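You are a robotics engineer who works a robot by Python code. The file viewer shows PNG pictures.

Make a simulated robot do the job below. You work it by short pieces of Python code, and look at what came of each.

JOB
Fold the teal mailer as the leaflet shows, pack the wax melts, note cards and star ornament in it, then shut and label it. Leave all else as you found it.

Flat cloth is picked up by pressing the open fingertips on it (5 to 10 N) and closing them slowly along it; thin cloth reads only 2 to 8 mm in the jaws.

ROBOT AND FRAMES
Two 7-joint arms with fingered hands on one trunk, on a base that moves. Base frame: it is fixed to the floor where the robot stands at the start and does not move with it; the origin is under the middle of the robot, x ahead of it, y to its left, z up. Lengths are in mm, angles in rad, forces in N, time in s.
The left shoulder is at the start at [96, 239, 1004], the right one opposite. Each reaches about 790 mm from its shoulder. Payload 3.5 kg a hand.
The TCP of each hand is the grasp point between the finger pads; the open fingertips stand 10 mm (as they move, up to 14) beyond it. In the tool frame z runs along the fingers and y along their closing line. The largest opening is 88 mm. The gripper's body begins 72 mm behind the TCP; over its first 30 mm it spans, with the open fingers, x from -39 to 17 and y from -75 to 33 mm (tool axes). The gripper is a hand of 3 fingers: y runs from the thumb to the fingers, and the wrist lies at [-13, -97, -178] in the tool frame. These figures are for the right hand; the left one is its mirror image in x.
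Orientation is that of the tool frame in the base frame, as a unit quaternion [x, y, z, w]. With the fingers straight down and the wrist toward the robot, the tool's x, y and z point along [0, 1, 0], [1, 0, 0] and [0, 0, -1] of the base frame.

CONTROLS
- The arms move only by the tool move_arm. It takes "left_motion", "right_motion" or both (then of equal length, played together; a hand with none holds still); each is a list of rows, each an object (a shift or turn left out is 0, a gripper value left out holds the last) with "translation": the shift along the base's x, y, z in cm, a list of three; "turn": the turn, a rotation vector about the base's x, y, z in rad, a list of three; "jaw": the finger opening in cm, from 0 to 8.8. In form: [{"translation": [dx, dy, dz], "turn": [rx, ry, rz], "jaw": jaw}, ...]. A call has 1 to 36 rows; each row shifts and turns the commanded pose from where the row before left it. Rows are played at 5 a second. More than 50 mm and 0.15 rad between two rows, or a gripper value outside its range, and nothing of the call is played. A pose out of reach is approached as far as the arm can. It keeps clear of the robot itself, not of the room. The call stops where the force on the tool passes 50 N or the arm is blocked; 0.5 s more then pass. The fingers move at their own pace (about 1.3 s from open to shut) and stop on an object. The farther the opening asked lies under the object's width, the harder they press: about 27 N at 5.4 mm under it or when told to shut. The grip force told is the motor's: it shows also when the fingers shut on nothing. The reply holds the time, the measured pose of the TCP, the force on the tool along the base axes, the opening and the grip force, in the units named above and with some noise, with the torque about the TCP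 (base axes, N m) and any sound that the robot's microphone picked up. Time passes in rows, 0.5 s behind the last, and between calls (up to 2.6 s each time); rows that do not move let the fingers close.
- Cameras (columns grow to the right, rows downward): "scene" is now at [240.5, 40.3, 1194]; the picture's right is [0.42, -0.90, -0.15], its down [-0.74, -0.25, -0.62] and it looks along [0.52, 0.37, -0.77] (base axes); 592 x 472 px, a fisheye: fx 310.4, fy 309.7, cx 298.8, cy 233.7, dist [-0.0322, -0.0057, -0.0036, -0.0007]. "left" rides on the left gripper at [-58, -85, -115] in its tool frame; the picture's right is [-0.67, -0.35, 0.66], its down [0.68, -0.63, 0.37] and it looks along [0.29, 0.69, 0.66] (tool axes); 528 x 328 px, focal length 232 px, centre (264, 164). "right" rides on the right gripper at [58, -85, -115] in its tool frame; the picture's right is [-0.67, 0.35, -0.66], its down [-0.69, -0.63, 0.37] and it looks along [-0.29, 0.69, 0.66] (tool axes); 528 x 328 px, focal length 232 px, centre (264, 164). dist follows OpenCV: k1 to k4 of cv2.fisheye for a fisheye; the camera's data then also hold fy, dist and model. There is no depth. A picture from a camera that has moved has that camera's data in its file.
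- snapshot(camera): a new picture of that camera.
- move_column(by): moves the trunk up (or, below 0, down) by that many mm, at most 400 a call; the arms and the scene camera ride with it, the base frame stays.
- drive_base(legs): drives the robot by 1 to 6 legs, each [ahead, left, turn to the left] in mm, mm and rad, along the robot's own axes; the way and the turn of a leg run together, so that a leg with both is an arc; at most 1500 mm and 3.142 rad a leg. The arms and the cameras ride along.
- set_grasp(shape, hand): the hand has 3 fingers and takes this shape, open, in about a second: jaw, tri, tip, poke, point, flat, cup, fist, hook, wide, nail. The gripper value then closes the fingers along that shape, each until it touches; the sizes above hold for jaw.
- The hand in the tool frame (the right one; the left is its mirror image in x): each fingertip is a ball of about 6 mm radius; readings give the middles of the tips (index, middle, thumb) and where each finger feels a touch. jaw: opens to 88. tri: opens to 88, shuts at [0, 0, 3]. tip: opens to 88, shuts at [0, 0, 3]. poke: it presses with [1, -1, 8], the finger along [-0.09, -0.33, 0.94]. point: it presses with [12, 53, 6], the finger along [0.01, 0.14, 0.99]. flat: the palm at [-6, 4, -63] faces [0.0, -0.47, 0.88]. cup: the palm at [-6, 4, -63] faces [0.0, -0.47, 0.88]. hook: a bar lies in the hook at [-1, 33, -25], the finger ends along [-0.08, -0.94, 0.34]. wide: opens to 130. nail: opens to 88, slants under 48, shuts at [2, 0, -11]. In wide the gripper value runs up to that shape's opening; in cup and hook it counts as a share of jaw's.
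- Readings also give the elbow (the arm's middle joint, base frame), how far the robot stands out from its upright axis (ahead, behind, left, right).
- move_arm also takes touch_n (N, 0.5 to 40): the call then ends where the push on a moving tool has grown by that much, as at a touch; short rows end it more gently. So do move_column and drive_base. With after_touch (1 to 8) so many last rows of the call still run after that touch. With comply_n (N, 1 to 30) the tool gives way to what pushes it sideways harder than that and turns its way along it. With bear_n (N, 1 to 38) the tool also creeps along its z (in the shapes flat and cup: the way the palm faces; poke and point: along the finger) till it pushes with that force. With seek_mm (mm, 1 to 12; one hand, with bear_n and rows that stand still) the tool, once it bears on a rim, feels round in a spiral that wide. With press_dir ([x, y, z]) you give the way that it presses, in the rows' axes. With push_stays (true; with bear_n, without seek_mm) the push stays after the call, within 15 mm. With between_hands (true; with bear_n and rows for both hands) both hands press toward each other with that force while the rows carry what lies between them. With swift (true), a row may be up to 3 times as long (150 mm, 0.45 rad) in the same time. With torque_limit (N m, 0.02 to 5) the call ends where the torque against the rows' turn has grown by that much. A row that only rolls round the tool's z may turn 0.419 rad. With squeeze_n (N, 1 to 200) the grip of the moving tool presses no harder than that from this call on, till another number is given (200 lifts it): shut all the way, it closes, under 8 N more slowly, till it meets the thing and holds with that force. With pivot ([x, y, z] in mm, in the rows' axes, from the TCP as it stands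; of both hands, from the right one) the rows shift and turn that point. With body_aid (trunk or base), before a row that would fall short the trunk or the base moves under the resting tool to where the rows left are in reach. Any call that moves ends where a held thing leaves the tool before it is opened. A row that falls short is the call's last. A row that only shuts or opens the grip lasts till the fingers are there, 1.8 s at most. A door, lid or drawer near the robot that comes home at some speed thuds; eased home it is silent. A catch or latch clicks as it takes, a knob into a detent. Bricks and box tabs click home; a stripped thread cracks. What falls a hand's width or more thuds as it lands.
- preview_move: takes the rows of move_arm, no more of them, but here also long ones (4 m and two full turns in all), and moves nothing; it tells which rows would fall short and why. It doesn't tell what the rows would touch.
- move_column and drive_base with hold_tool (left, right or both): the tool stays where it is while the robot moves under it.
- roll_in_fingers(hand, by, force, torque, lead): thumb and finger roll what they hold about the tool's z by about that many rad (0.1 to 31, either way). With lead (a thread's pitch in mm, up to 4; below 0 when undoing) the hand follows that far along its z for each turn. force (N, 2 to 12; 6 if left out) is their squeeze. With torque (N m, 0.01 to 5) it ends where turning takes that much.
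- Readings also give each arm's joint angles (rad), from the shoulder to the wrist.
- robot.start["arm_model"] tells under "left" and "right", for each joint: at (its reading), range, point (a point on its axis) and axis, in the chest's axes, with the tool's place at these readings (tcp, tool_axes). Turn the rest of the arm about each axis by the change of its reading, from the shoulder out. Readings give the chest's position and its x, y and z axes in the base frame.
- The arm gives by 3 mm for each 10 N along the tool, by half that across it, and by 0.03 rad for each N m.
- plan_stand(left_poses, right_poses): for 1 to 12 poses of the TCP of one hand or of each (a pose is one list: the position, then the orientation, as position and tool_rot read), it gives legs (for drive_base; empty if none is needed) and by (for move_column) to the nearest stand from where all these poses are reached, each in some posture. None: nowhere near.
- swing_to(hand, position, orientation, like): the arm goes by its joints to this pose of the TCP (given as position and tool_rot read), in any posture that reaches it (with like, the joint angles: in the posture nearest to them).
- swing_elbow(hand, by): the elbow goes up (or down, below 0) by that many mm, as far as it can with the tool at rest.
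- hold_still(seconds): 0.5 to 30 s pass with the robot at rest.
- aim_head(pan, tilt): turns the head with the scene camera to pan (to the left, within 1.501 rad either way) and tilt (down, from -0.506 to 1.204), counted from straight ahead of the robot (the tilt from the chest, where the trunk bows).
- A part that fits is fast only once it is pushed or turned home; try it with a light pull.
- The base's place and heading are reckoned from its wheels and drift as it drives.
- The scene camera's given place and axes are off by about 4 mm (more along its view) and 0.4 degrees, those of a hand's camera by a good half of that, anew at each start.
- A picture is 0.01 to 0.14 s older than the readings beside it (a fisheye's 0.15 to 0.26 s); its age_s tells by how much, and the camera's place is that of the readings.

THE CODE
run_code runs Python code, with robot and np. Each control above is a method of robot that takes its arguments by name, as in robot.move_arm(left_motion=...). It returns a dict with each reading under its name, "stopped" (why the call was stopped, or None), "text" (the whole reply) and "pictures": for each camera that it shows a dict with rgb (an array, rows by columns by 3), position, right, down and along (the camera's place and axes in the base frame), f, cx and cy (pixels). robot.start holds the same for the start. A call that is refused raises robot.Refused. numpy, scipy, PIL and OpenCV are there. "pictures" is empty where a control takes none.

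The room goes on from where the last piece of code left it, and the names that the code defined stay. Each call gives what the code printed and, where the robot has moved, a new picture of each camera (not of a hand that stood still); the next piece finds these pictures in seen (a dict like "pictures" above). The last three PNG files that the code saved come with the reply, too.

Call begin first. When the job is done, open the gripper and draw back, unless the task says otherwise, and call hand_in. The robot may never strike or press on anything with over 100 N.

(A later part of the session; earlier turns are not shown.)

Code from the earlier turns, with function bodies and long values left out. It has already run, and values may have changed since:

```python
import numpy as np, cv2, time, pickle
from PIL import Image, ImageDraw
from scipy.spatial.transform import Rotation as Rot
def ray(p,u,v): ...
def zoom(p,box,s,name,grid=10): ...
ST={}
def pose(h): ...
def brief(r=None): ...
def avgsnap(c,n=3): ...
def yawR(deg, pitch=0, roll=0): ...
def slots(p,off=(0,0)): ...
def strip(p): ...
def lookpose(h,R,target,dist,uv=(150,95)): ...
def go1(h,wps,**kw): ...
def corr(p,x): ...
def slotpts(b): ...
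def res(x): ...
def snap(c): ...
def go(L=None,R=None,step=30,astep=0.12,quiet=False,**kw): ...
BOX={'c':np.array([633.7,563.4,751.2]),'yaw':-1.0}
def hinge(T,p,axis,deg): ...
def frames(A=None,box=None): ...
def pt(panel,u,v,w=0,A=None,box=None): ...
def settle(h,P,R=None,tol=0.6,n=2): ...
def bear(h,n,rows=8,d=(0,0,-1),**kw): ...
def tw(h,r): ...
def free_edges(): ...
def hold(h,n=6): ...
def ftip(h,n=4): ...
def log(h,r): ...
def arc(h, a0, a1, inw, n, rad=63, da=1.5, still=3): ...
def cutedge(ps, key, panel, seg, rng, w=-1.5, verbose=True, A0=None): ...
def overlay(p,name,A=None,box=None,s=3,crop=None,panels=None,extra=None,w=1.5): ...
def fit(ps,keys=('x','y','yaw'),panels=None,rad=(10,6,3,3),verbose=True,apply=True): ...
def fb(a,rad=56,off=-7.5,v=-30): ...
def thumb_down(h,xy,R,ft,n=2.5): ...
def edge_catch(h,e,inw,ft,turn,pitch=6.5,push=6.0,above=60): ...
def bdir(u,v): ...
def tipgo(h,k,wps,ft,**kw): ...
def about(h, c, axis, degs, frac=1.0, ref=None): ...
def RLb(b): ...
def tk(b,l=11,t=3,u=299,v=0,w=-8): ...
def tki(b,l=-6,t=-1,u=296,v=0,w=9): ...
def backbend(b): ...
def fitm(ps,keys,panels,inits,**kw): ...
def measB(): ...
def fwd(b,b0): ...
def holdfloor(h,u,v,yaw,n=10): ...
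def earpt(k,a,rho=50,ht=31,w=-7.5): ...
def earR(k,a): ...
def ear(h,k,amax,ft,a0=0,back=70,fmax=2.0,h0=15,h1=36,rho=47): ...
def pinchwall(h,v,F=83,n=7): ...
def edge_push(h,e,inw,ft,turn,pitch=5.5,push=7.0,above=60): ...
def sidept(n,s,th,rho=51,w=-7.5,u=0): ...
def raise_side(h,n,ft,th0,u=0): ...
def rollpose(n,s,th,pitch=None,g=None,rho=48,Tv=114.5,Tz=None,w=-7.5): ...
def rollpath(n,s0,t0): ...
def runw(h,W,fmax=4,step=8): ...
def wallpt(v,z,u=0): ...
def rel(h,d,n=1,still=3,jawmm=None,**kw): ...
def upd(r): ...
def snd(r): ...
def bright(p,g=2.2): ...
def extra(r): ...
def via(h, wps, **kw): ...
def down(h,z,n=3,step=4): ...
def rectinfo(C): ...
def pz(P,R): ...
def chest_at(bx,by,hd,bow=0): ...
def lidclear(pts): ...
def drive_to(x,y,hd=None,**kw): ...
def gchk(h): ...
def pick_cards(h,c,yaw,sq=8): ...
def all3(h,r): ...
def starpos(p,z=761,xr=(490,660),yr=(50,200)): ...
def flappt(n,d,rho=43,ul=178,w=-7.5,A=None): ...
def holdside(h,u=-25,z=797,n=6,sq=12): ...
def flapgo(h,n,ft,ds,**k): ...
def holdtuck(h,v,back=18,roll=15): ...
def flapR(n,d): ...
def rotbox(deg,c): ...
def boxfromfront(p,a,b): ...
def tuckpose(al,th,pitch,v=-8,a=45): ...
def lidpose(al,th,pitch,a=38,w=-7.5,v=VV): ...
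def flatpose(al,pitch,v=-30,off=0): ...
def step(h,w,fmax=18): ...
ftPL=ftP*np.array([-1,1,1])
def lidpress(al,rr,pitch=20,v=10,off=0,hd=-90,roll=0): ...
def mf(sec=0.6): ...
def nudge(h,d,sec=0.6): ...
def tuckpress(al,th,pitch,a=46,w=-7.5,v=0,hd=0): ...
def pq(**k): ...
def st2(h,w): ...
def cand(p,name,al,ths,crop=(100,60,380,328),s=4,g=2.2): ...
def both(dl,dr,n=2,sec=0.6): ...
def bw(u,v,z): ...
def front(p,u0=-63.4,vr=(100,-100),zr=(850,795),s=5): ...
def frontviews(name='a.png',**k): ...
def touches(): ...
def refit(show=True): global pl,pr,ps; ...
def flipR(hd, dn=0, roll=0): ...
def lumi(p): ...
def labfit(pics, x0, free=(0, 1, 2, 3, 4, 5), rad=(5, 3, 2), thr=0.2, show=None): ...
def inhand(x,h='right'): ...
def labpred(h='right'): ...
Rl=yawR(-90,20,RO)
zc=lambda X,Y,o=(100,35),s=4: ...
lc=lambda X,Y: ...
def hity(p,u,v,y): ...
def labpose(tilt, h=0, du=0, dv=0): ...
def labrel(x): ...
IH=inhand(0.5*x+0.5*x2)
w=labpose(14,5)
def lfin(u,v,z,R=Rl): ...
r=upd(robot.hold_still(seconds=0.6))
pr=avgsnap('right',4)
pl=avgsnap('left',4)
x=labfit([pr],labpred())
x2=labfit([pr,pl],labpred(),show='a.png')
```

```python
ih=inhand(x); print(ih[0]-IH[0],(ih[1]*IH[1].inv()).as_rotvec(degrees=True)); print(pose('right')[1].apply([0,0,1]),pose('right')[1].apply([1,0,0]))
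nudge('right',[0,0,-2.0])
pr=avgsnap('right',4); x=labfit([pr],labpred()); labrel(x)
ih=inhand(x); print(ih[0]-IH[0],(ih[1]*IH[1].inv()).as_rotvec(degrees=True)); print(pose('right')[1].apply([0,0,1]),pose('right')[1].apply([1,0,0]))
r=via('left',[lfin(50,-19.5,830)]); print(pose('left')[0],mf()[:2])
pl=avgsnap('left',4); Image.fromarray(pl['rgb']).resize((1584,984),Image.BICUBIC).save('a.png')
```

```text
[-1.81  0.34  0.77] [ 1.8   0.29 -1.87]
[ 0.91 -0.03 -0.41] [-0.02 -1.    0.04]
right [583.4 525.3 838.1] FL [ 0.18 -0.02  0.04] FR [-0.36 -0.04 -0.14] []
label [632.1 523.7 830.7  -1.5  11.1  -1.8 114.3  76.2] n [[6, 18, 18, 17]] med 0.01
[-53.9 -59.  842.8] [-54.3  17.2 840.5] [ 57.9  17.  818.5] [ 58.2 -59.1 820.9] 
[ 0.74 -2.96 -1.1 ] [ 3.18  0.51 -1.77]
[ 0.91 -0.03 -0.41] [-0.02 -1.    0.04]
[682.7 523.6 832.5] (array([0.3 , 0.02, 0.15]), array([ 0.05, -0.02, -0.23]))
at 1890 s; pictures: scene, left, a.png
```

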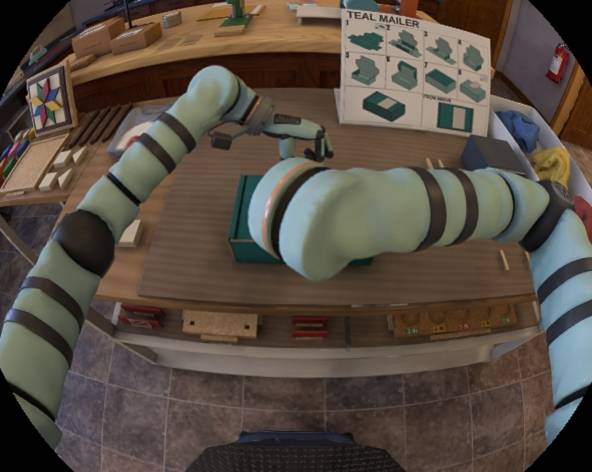

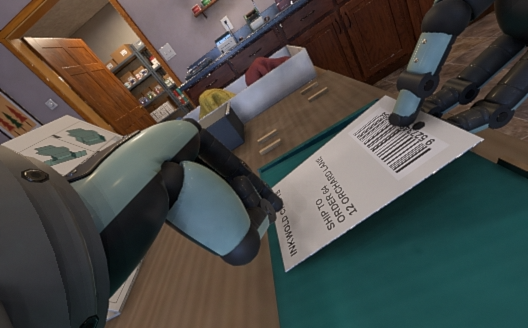

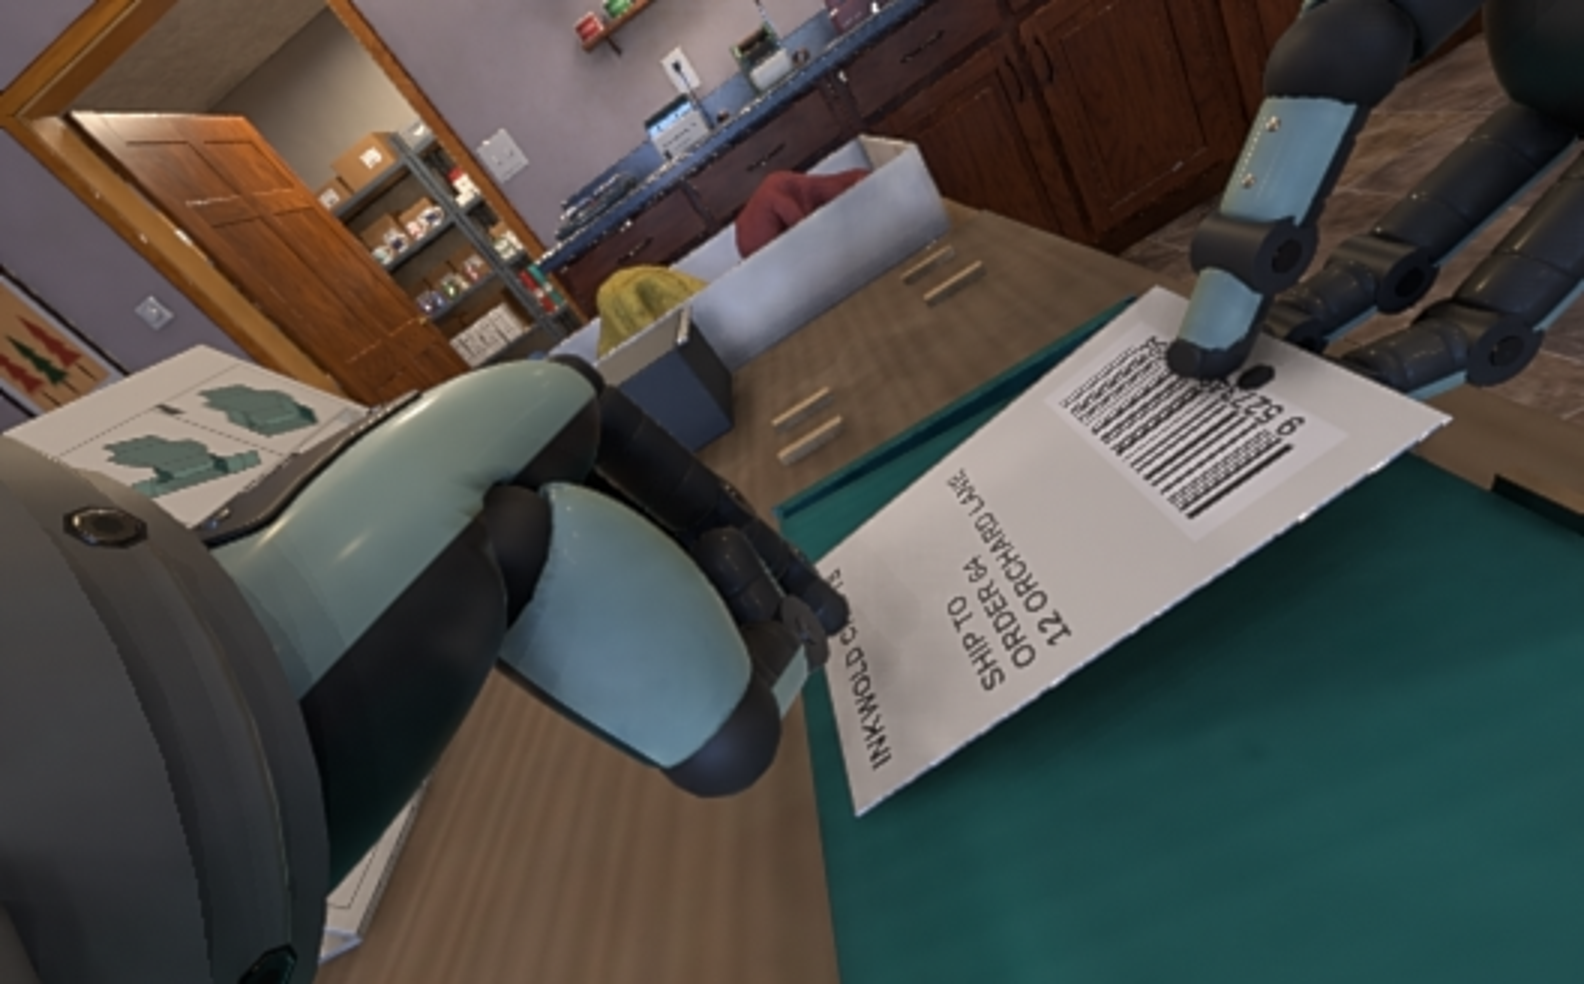

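```python
for i in range(8):
    fl,fr=nudge('left',[0,0,-1.5],sec=0.8)
    if fl[2]>1.0: break
print(ST.get('left_touch'))
pr=avgsnap('right',4); pl=avgsnap('left',4)
x=labfit([pr],labpred()); labrel(x); x2=labfit([pr,pl],x,free=range(8),show='a.png'); labrel(x2)
```

```text
left [683.7 523.3 831.4] FL [-0.14  0.23 -0.06] FR [-0.22  0.12  0.09] []
left [682.6 524.5 829.5] FL [-0.08 -0.18  0.18] FR [-0.15 -0.01  0.24] []
left [683.  522.9 827.6] FL [-0.09  0.16 -0.05] FR [-0.08  0.21  0.02] []
left [683.5 523.4 826.5] FL [-0.22 -0.01  0.29] FR [ 0.06 -0.01  0.2 ] []
left [682.4 524.3 824.1] FL [-0.37  0.14  0.18] FR [-0.01  0.07  0.09] []
left [683.  523.9 823.1] FL [-0.51  0.18  2.03] FR [ 0.15 -0.16 -0.34] []
[[-2.8, 2.1, 8.9], None, None]
label [631.8 523.6 830.1  -1.5  11.9   0.3 114.3  76.2] n [[7, 15, 18, 17]] med 0.0
[-54.3 -59.1 841.6] [-54.   17.1 842.1] [ 57.8  16.9 818.5] [ 57.5 -59.3 818.1] 
label [635.1 524.9 826.5  -1.5  12.    0.5 117.6  78. ] n [[7, 15, 18, 17], [10, 0, 17, 18]] med 0.03
[-51.1 -57.6 838. ] [-50.8  18.6 838.7] [ 61.   18.3 814.9] [ 60.7 -57.9 814.3]
at 1898 s; pictures: scene, left, a.png
```

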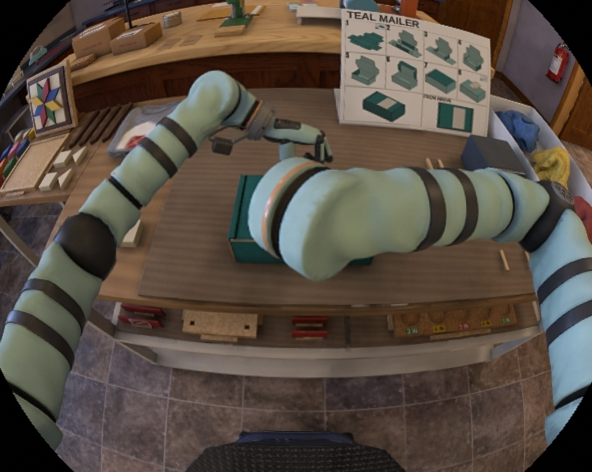

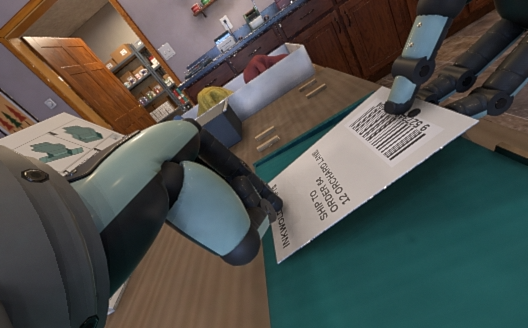

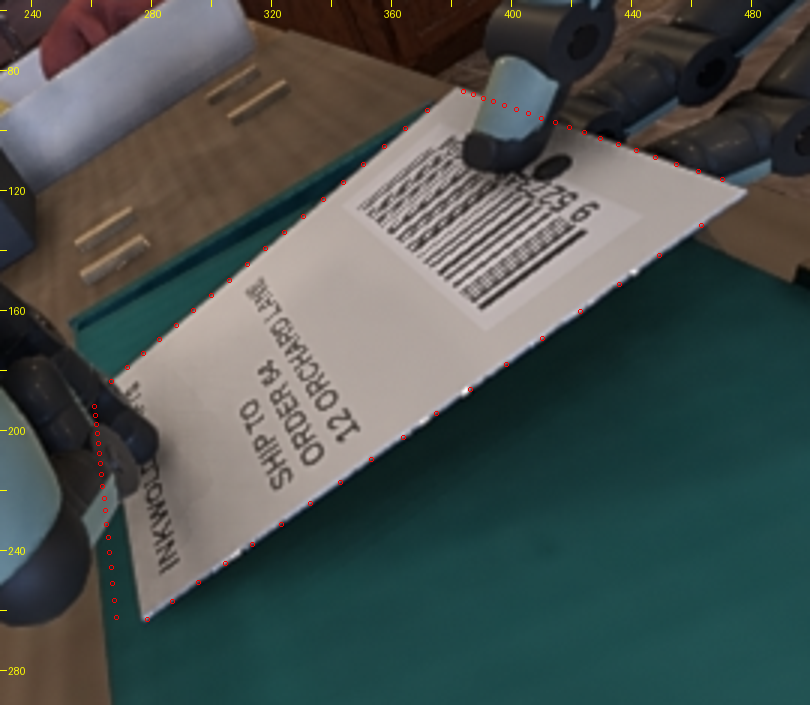

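```python
r=upd(robot.move_arm(right_motion=[{'translation':[0.1,0,0.2],'jaw':0.6},{'translation':[0.05,0,0.2],'jaw':1.0},{},{},{}])); print(pose('right')[0],r['right_finger_gap'],r.get('right_touch'),r.get('right_mean force'),r.get('left_mean force'))
pl=avgsnap('left'); Image.fromarray(pl['rgb']).resize((1056,656),Image.BICUBIC).save('a.png')
if r['right_finger_gap']>6:
    r=upd(robot.move_arm(right_motion=[{'translation':[-0.25,0,0]}]*12+[{}]*3,touch_n=3)); print(pose('right')[0],r['stopped'],r['right_finger_gap'],r.get('right_touch'),r.get('right_mean force'),r.get('left_mean force'),[l for l in r['text'].split('\n') if 'sound' in l])
    pr=avgsnap('right',4); pl=avgsnap('left',4)
    x=labfit([pr],[630.5,524.5,815,-1.4,0,0,114.3,76.2],rad=(8,4,2),show='b.png'); labrel(x)
    Image.fromarray(pl['rgb']).resize((1056,656),Image.BICUBIC).save('c.png')
```

```text
[584.3 524.3 842.5] 7.7 None [-0.09, 0.05, -0.22] [0.42, -0.09, 2.27]
[554.9 524.5 842.2] None 10.7 None [0.12, 0.16, 0.51] [0.04, 0.0, 0.19] []
label [631.1 524.1 815.3  -1.4  -1.9   0.2 114.3  76.2] n [[12, 14, 18, 15]] med 0.01
[-56.1 -58.7 813.3] [-56.2  17.5 813.6] [ 58.1  17.6 817.3] [ 58.1 -58.6 817. ]
at 1902 s; pictures: scene, right, a.png, b.png, c.png
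```

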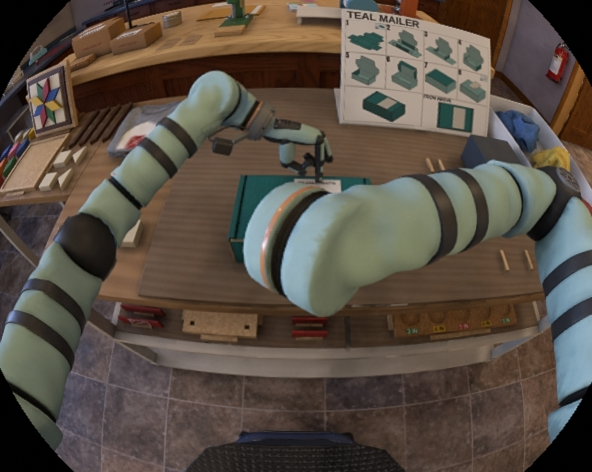

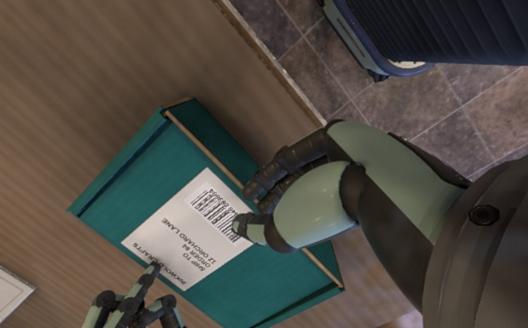

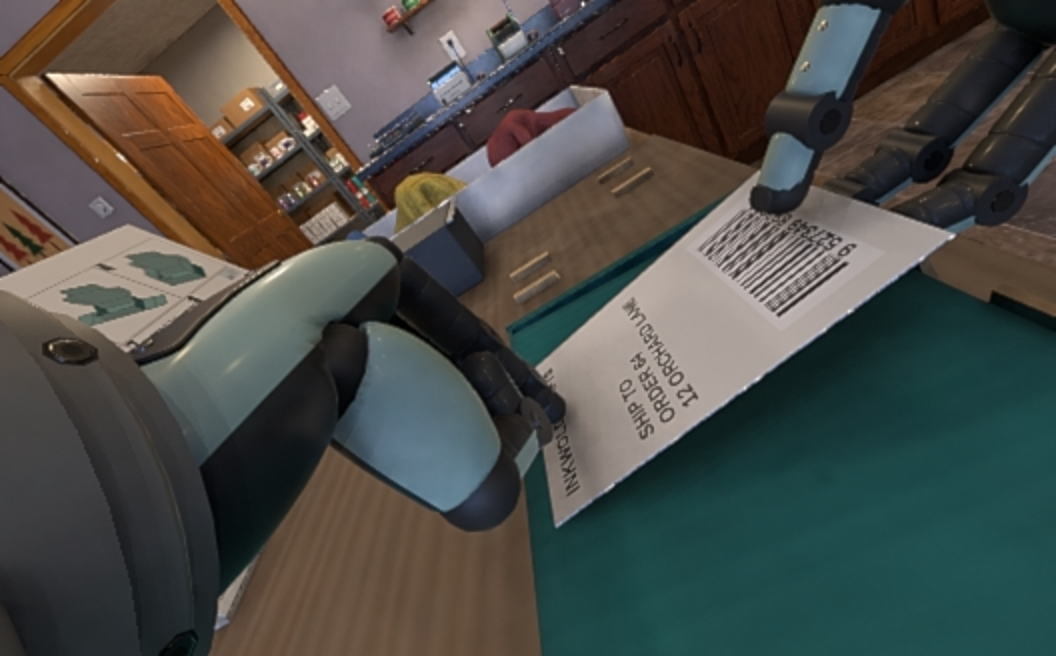

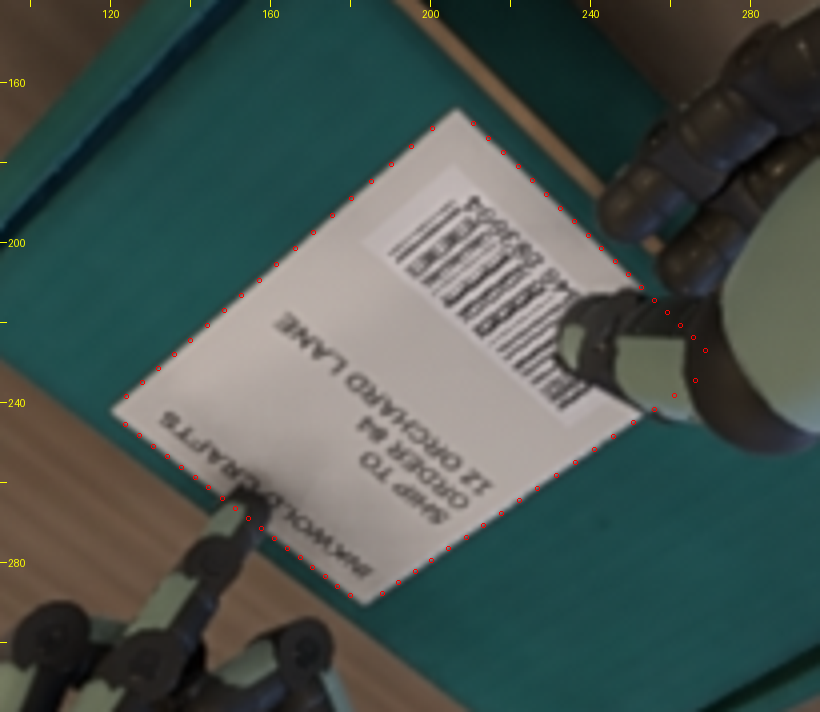

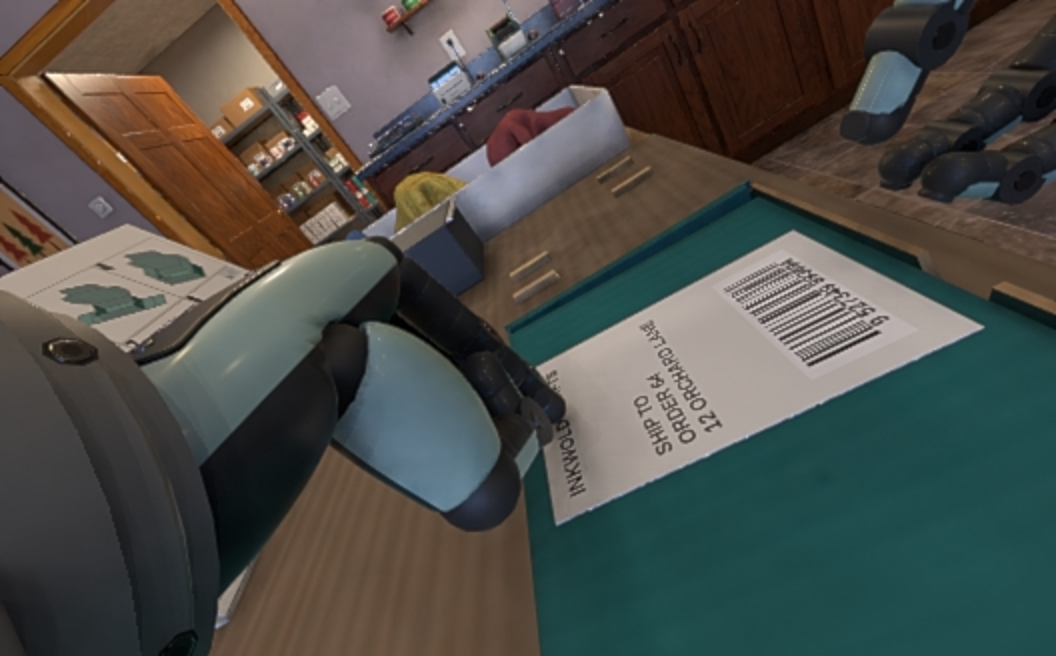

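```python
P,R=pose('right')
wr=[(P+[0,0,45],R,30),(np.array([590,420,905.]),flipR(10,20)),(np.array([600,340,900.]),flipR(45,15))]
print(pq(R=wr))
r=via('right',wr); brief(r)
Rl2=yawR(-90,20,-5)
def press(u,v,n=7,R=Rl2):
    z0=814.5+(u+57)/114*3.5+6
    P,_=pose('left')
    r=via('left',[(np.array([P[0],P[1],max(P[2],834)]),pose('left')[1]),lfin(u,v,832,R),lfin(u,v,z0+3,R)],step=12)
    if r['bad']: return r
    r=upd(robot.move_arm(left_motion=[{'translation':[0,0,-0.15]}]*6,touch_n=1.5))
    r=upd(robot.move_arm(left_motion=[{}]*9,bear_n=n,press_dir=[0,0,-1]))
    print((u,v),pose('left')[0],r.get('left_mean force'),r['left_wrist_force'],r['stopped'],[l for l in r['text'].split('\n') if 'sound' in l or 'heard' in l or 'bear' in l])
    r=upd(robot.move_arm(left_motion=[{'translation':[0,0,0.5]}]*3)); r['bad']=False
    return r
r=press(0,-20,7)
pr=avgsnap('right',4); x=labfit([pr],[631,524,815,-1.4,-1.9,0,114.3,76.2],rad=(6,3,2),show='a.png'); labrel(x)
```

```text
every row is in reach
t=1906.8 stop=None
 L p=[682.3 522.1 823.3] z=[-0.25 -0.34 -0.91] y=[ 0.09 -0.94  0.33] F=[-0.3  0.  -0.4] gap=0.2 gf=0.1
 R p=[599.6 339.2 901.3] z=[ 0.68  0.69 -0.26] y=[-0.18 -0.18 -0.97] F=[ 0.  -0.3  0.9] gap=29.9 gf=0.0
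  | right joints allow a turn about the tool's z of: [4.538, -0.873]
  | stops so far: 2, the hardest at 55 N
(0, -20) [632.3 525.  819.8] [0.0, 0.4, 6.35] [0.5, -0.2, 5.4] None []
label [630.6 523.2 817.   -1.2  -1.8   1.  114.3  76.2] n [[11, 18, 5, 17]] med 0.03
[-56.4 -59.8 814.6] [-56.7  16.4 815.9] [ 57.5  16.8 819.4] [ 57.8 -59.4 818.1]
at 1915 s; pictures: scene, right, left, a.png
```

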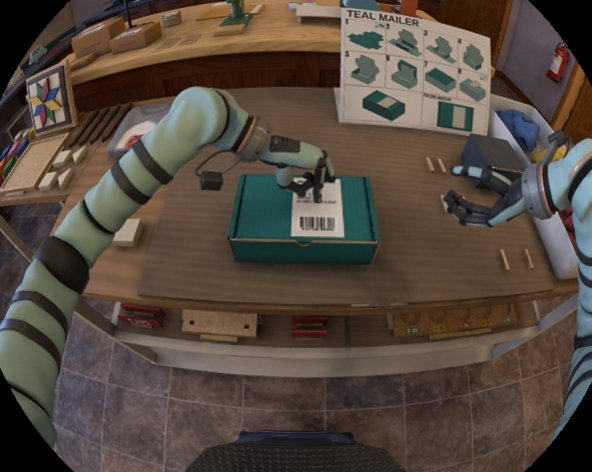

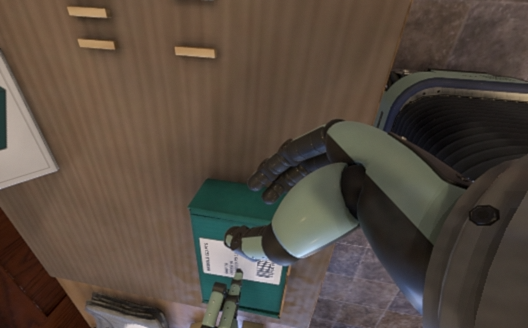

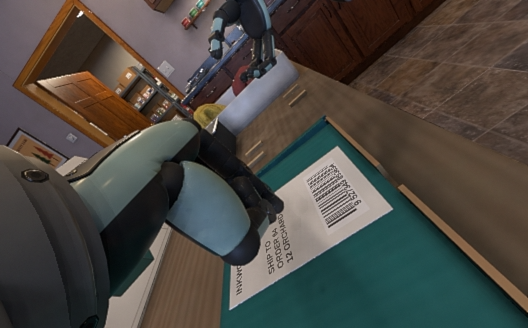

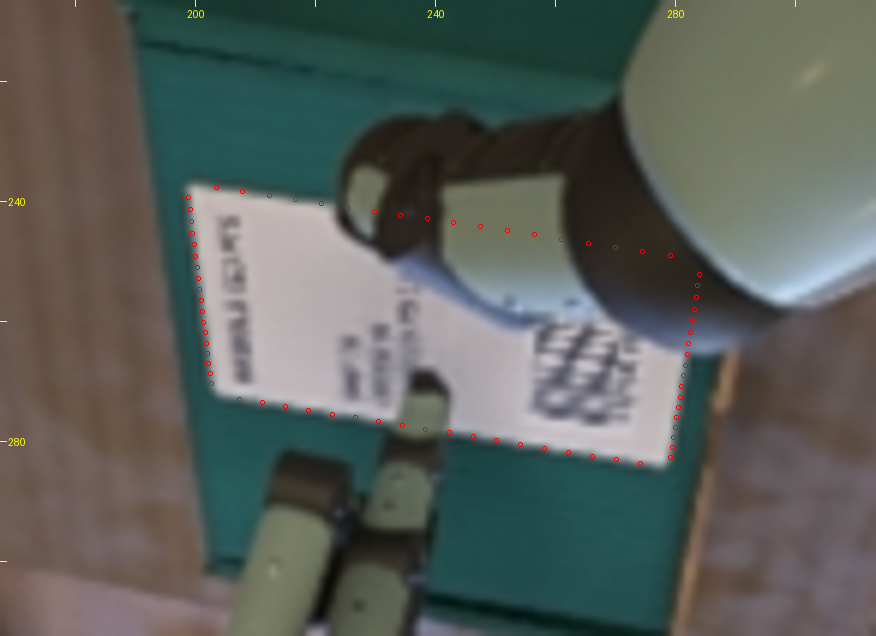

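```python
pts_=[(44,-20),(44,-47),(44,6),(0,6),(0,-47),(-43,-47),(-43,-20),(-43,6)]
print(pq(L=[lfin(u,v,822,Rl2) for u,v in pts_]))
for u,v in pts_:
    r=press(u,v,7)
    if r['bad']: break
pl=avgsnap('left',4); ps=avgsnap('scene',4)
zoom(ps,(210,150,400,280),5,'a.png',grid=20)
```

```text
every row is in reach
(44, -20) [677.8 524.2 820.5] [0.01, 0.06, 6.57] [0.1, 0.8, 6.9] None []
(44, -47) [674.7 497.  820.5] [-0.1, 0.34, 6.2] [0.3, -0.5, 6.2] None []
(44, 6) [677.1 550.2 821.4] [0.66, 0.76, 6.12] [0.3, 2.6, 7.6] None []
(0, 6) [631.4 551.9 819.8] [0.06, 0.73, 6.06] [-0.1, 1.0, 6.3] None []
(0, -47) [631.8 500.2 820.3] [-0.06, 1.46, 6.4] [0.5, 1.6, 6.1] None []
(-43, -47) [589.3 499.1 816.7] [-0.09, 1.76, 5.79] [0.0, 1.8, 6.6] None []
(-43, -20) [588.5 527.8 818.8] [0.1, 1.68, 6.52] [-1.3, 2.5, 6.9] None []
(-43, 6) [590.1 550.1 816.9] [0.23, -0.6, 5.98] [-0.3, -0.6, 7.4] None []
at 1974 s; pictures: scene, left, a.png
```

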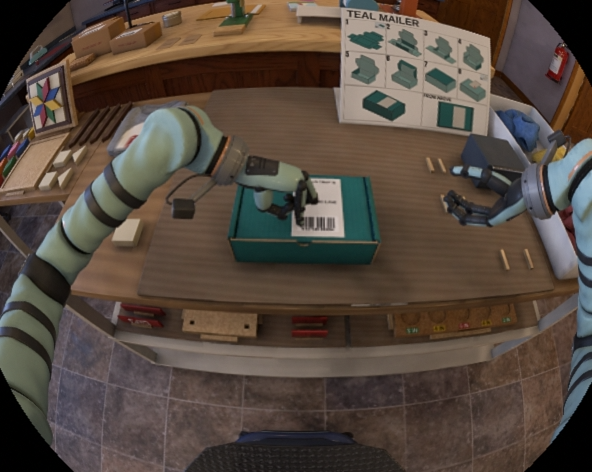

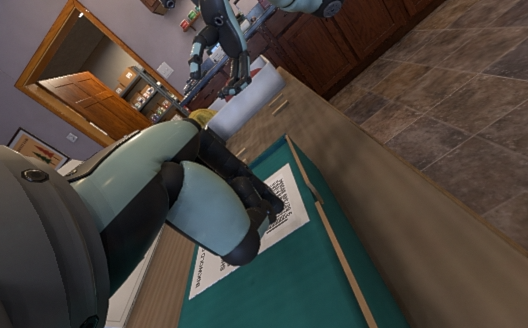

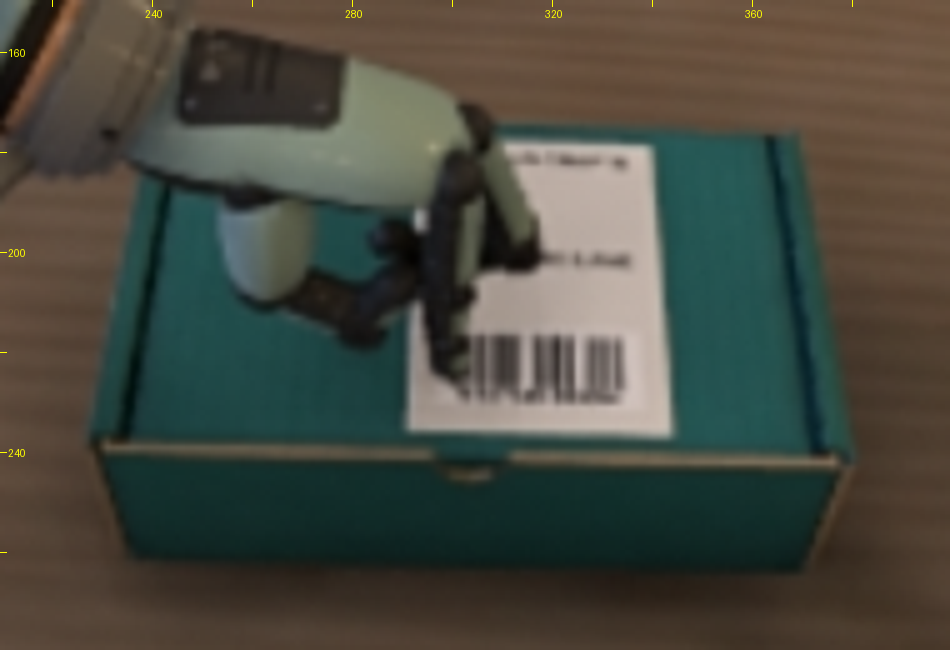

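```python
r=press(0,-20,11)
P,R=pose('left')
r=via('left',[(np.array([P[0],P[1]+10,880]),R),(np.array([690,700,900.]),Rl)]); brief(r)
r=upd(robot.hold_still(seconds=3))
pl=avgsnap('left',4); ps=avgsnap('scene',5); pr=avgsnap('right',4)
x=labfit([pl,ps],[631,524,815,-1.4,-1.9,0,114.3,76.2],rad=(6,3,2)); labrel(x)
zoom(ps,(210,150,400,280),5,'a.png',grid=20)
zoom(pl,(240,70,480,300),4,'b.png',grid=20)
```

```text
(0, -20) [630.8 525.2 818.9] [-0.13, 0.84, 9.96] [-0.4, -0.5, 9.9] None []
t=1984.6 stop=None
 L p=[692.2 700.1 898.5] z=[-0.25 -0.34 -0.91] y=[ 0.09 -0.94  0.33] F=[-1.2 -0.3  0.2] gap=0.2 gf=0.1
 R p=[600.  339.1 900.2] z=[ 0.68  0.69 -0.26] y=[-0.18 -0.18 -0.97] F=[0.7 0.4 0.4] gap=29.9 gf=0.1
  | left joints allow a turn about the tool's z of: [0.175, -2.967]
  | stops so far: 2, the hardest at 55 N
label [631.2 524.3 814.   -1.2  -2.4  -1.  114.3  76.2] n [[18, 18, 18, 18], [18, 18, 18, 18]] med 0.24
[-55.9 -58.7 812.3] [-56.1  17.5 810.9] [ 58.1  17.9 815.7] [ 58.3 -58.3 817. ]
at 1988 s; pictures: scene, left, a.png, b.png
```

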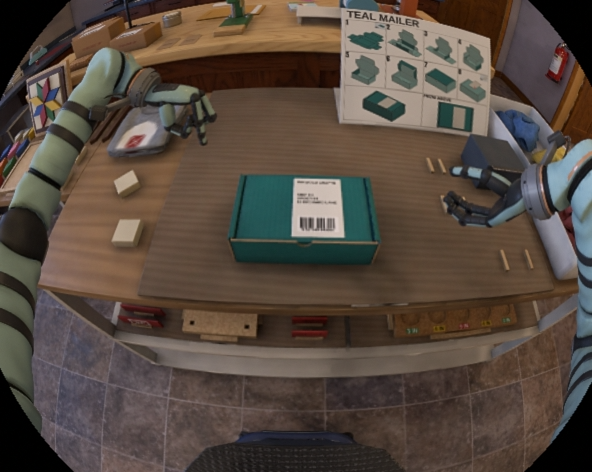

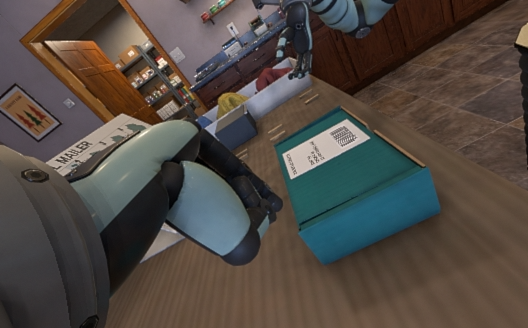

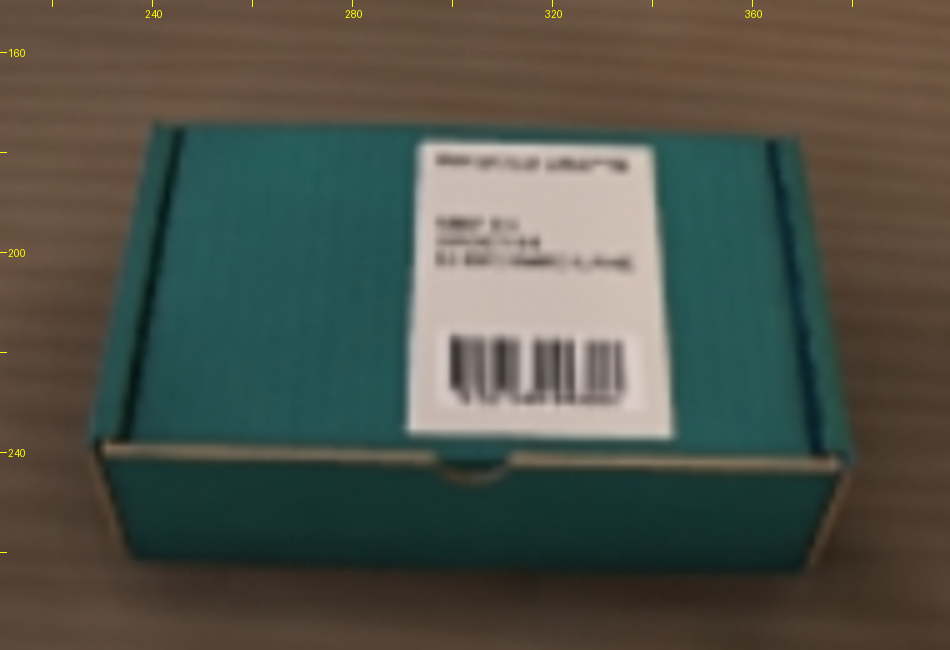

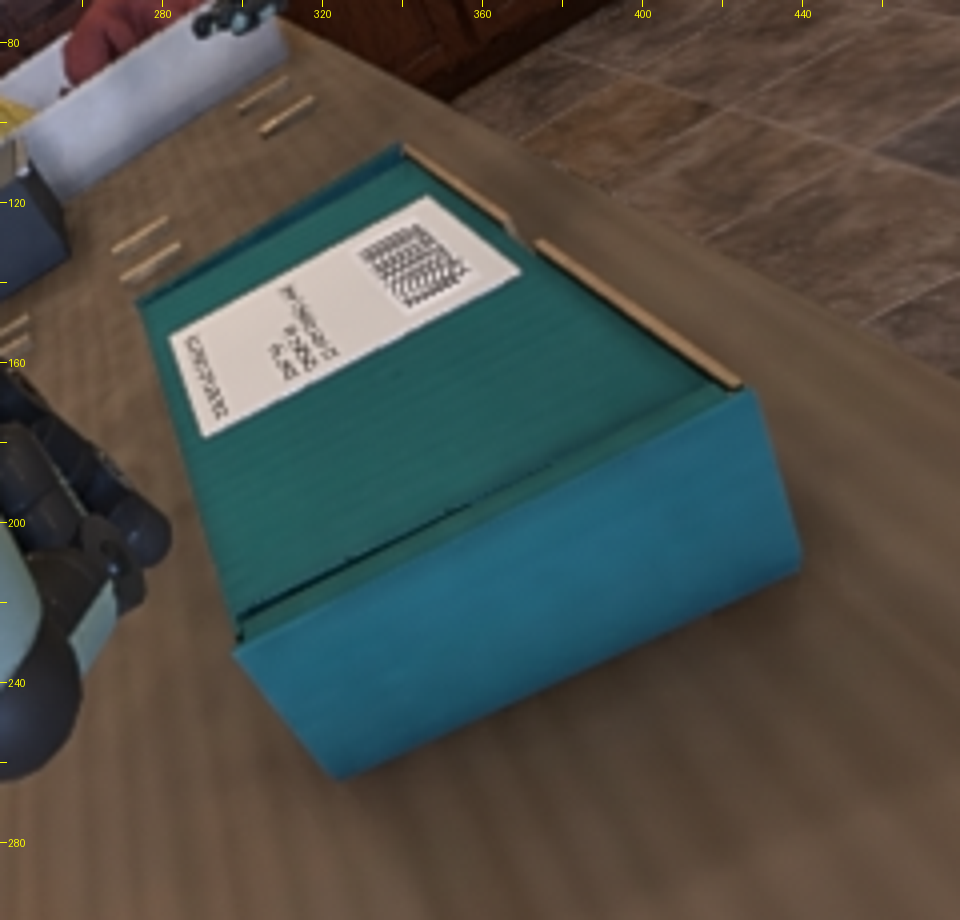

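```python
r=upd(robot.set_grasp(shape='jaw',hand='left'))
wl=[(np.array([600,800,950.]),yawR(-60,20),88),(np.array([530,830,980.]),yawR(-40,20),88)]
wr=[(np.array([590,270,950.]),flipR(25,15),88),(np.array([560,170,980.]),flipR(5,15),88)]
tl_,tr_=pq(L=wl),pq(R=wr); print(tl_,tr_)
if 'every' in tl_: r=via('left',wl)
if 'every' in tr_: r=via('right',wr)
r=upd(robot.hold_still(seconds=10)); brief(r)
ps=avgsnap('scene',5)
x=labfit([ps],x,free=(0,1,3),rad=(4,2)); labrel(x)
zoom(ps,(90,60,592,330),3,'a.png',grid=50)
```

```text
every row is in reach every row is in reach
t=2004.4 stop=None
 L p=[531.1 831.3 978.5] z=[ 0.26 -0.22 -0.94] y=[ 0.72 -0.6   0.34] F=[ 0.   0.4 -0.2] gap=86.5 gf=0.1
 R p=[560.  169.3 979.7] z=[ 0.96  0.08 -0.26] y=[-0.26 -0.03 -0.97] F=[0.3 0.2 0.3] gap=82.0 gf=0.0
  | left_mean force: [0.0, -0.01, 0.0]
  | right_mean force: [-0.02, 0.02, 0.02]
  | stops so far: 2, the hardest at 55 N
label [630.6 524.5 814.   -1.5  -2.4  -1.  114.3  76.2] n [[18, 18, 18, 18]] med 0.03
[-56.7 -58.3 812.3] [-56.6  17.9 810.9] [ 57.6  17.8 815.7] [ 57.5 -58.4 817. ]
at 2005 s; pictures: scene, right, left, a.png
```

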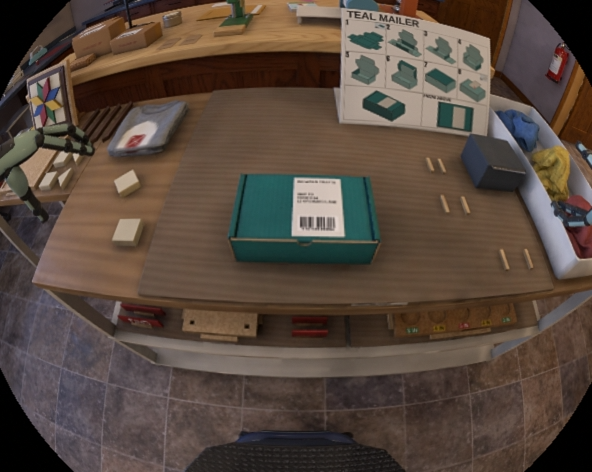

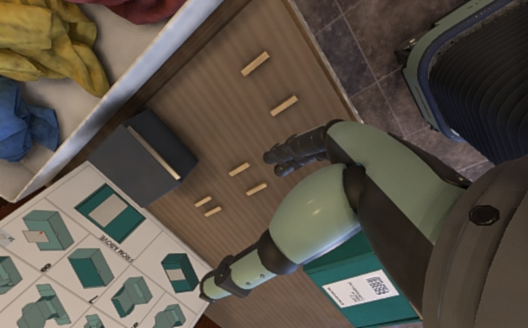

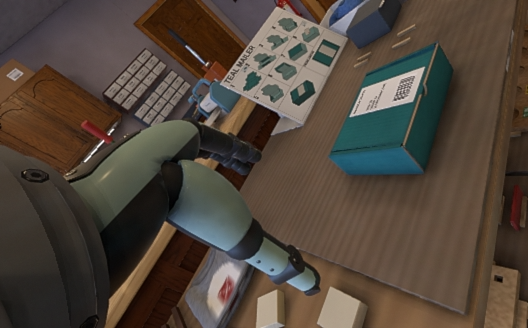

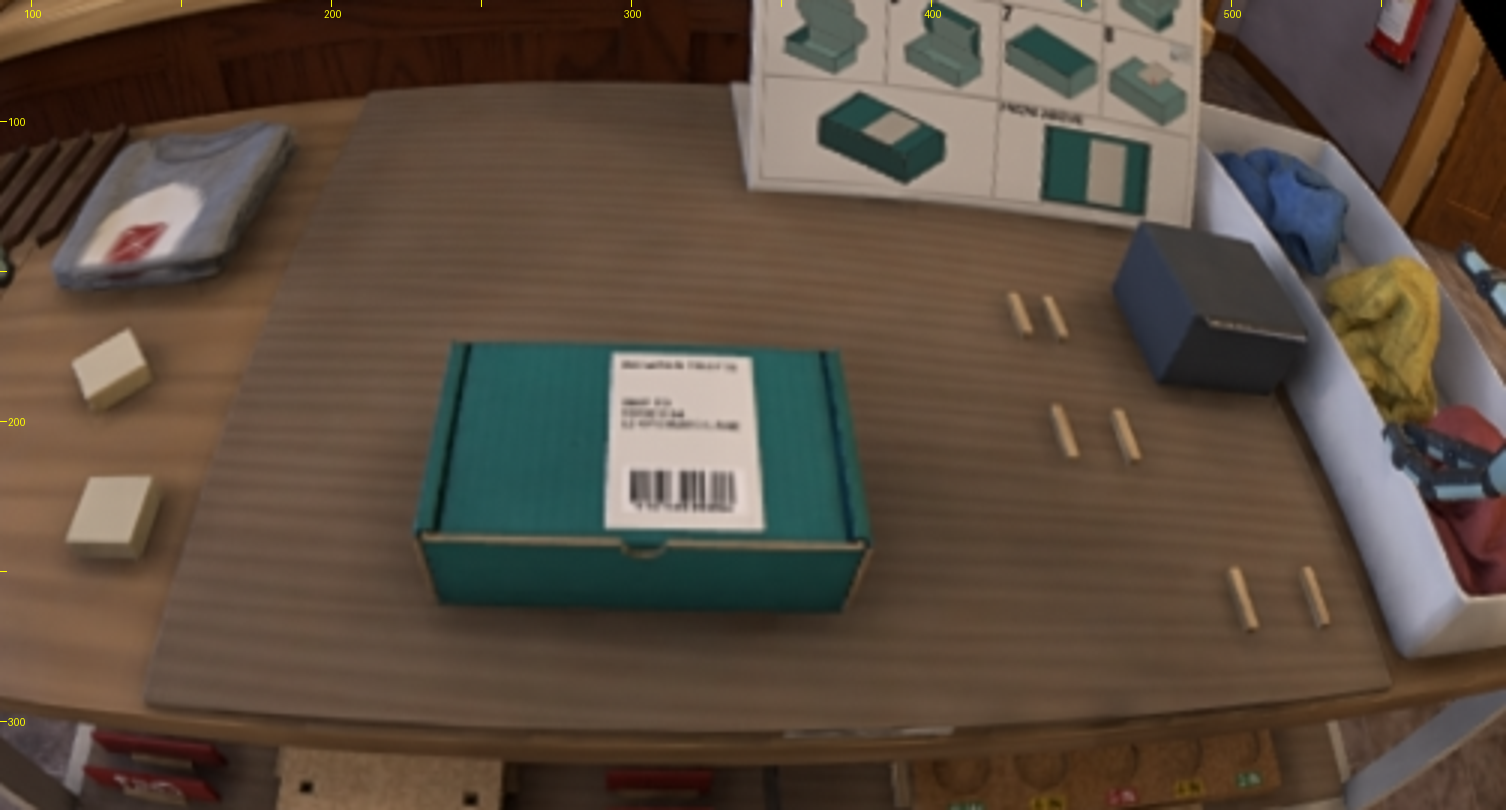

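Request:
hand_in()

```text
Handed in.
```

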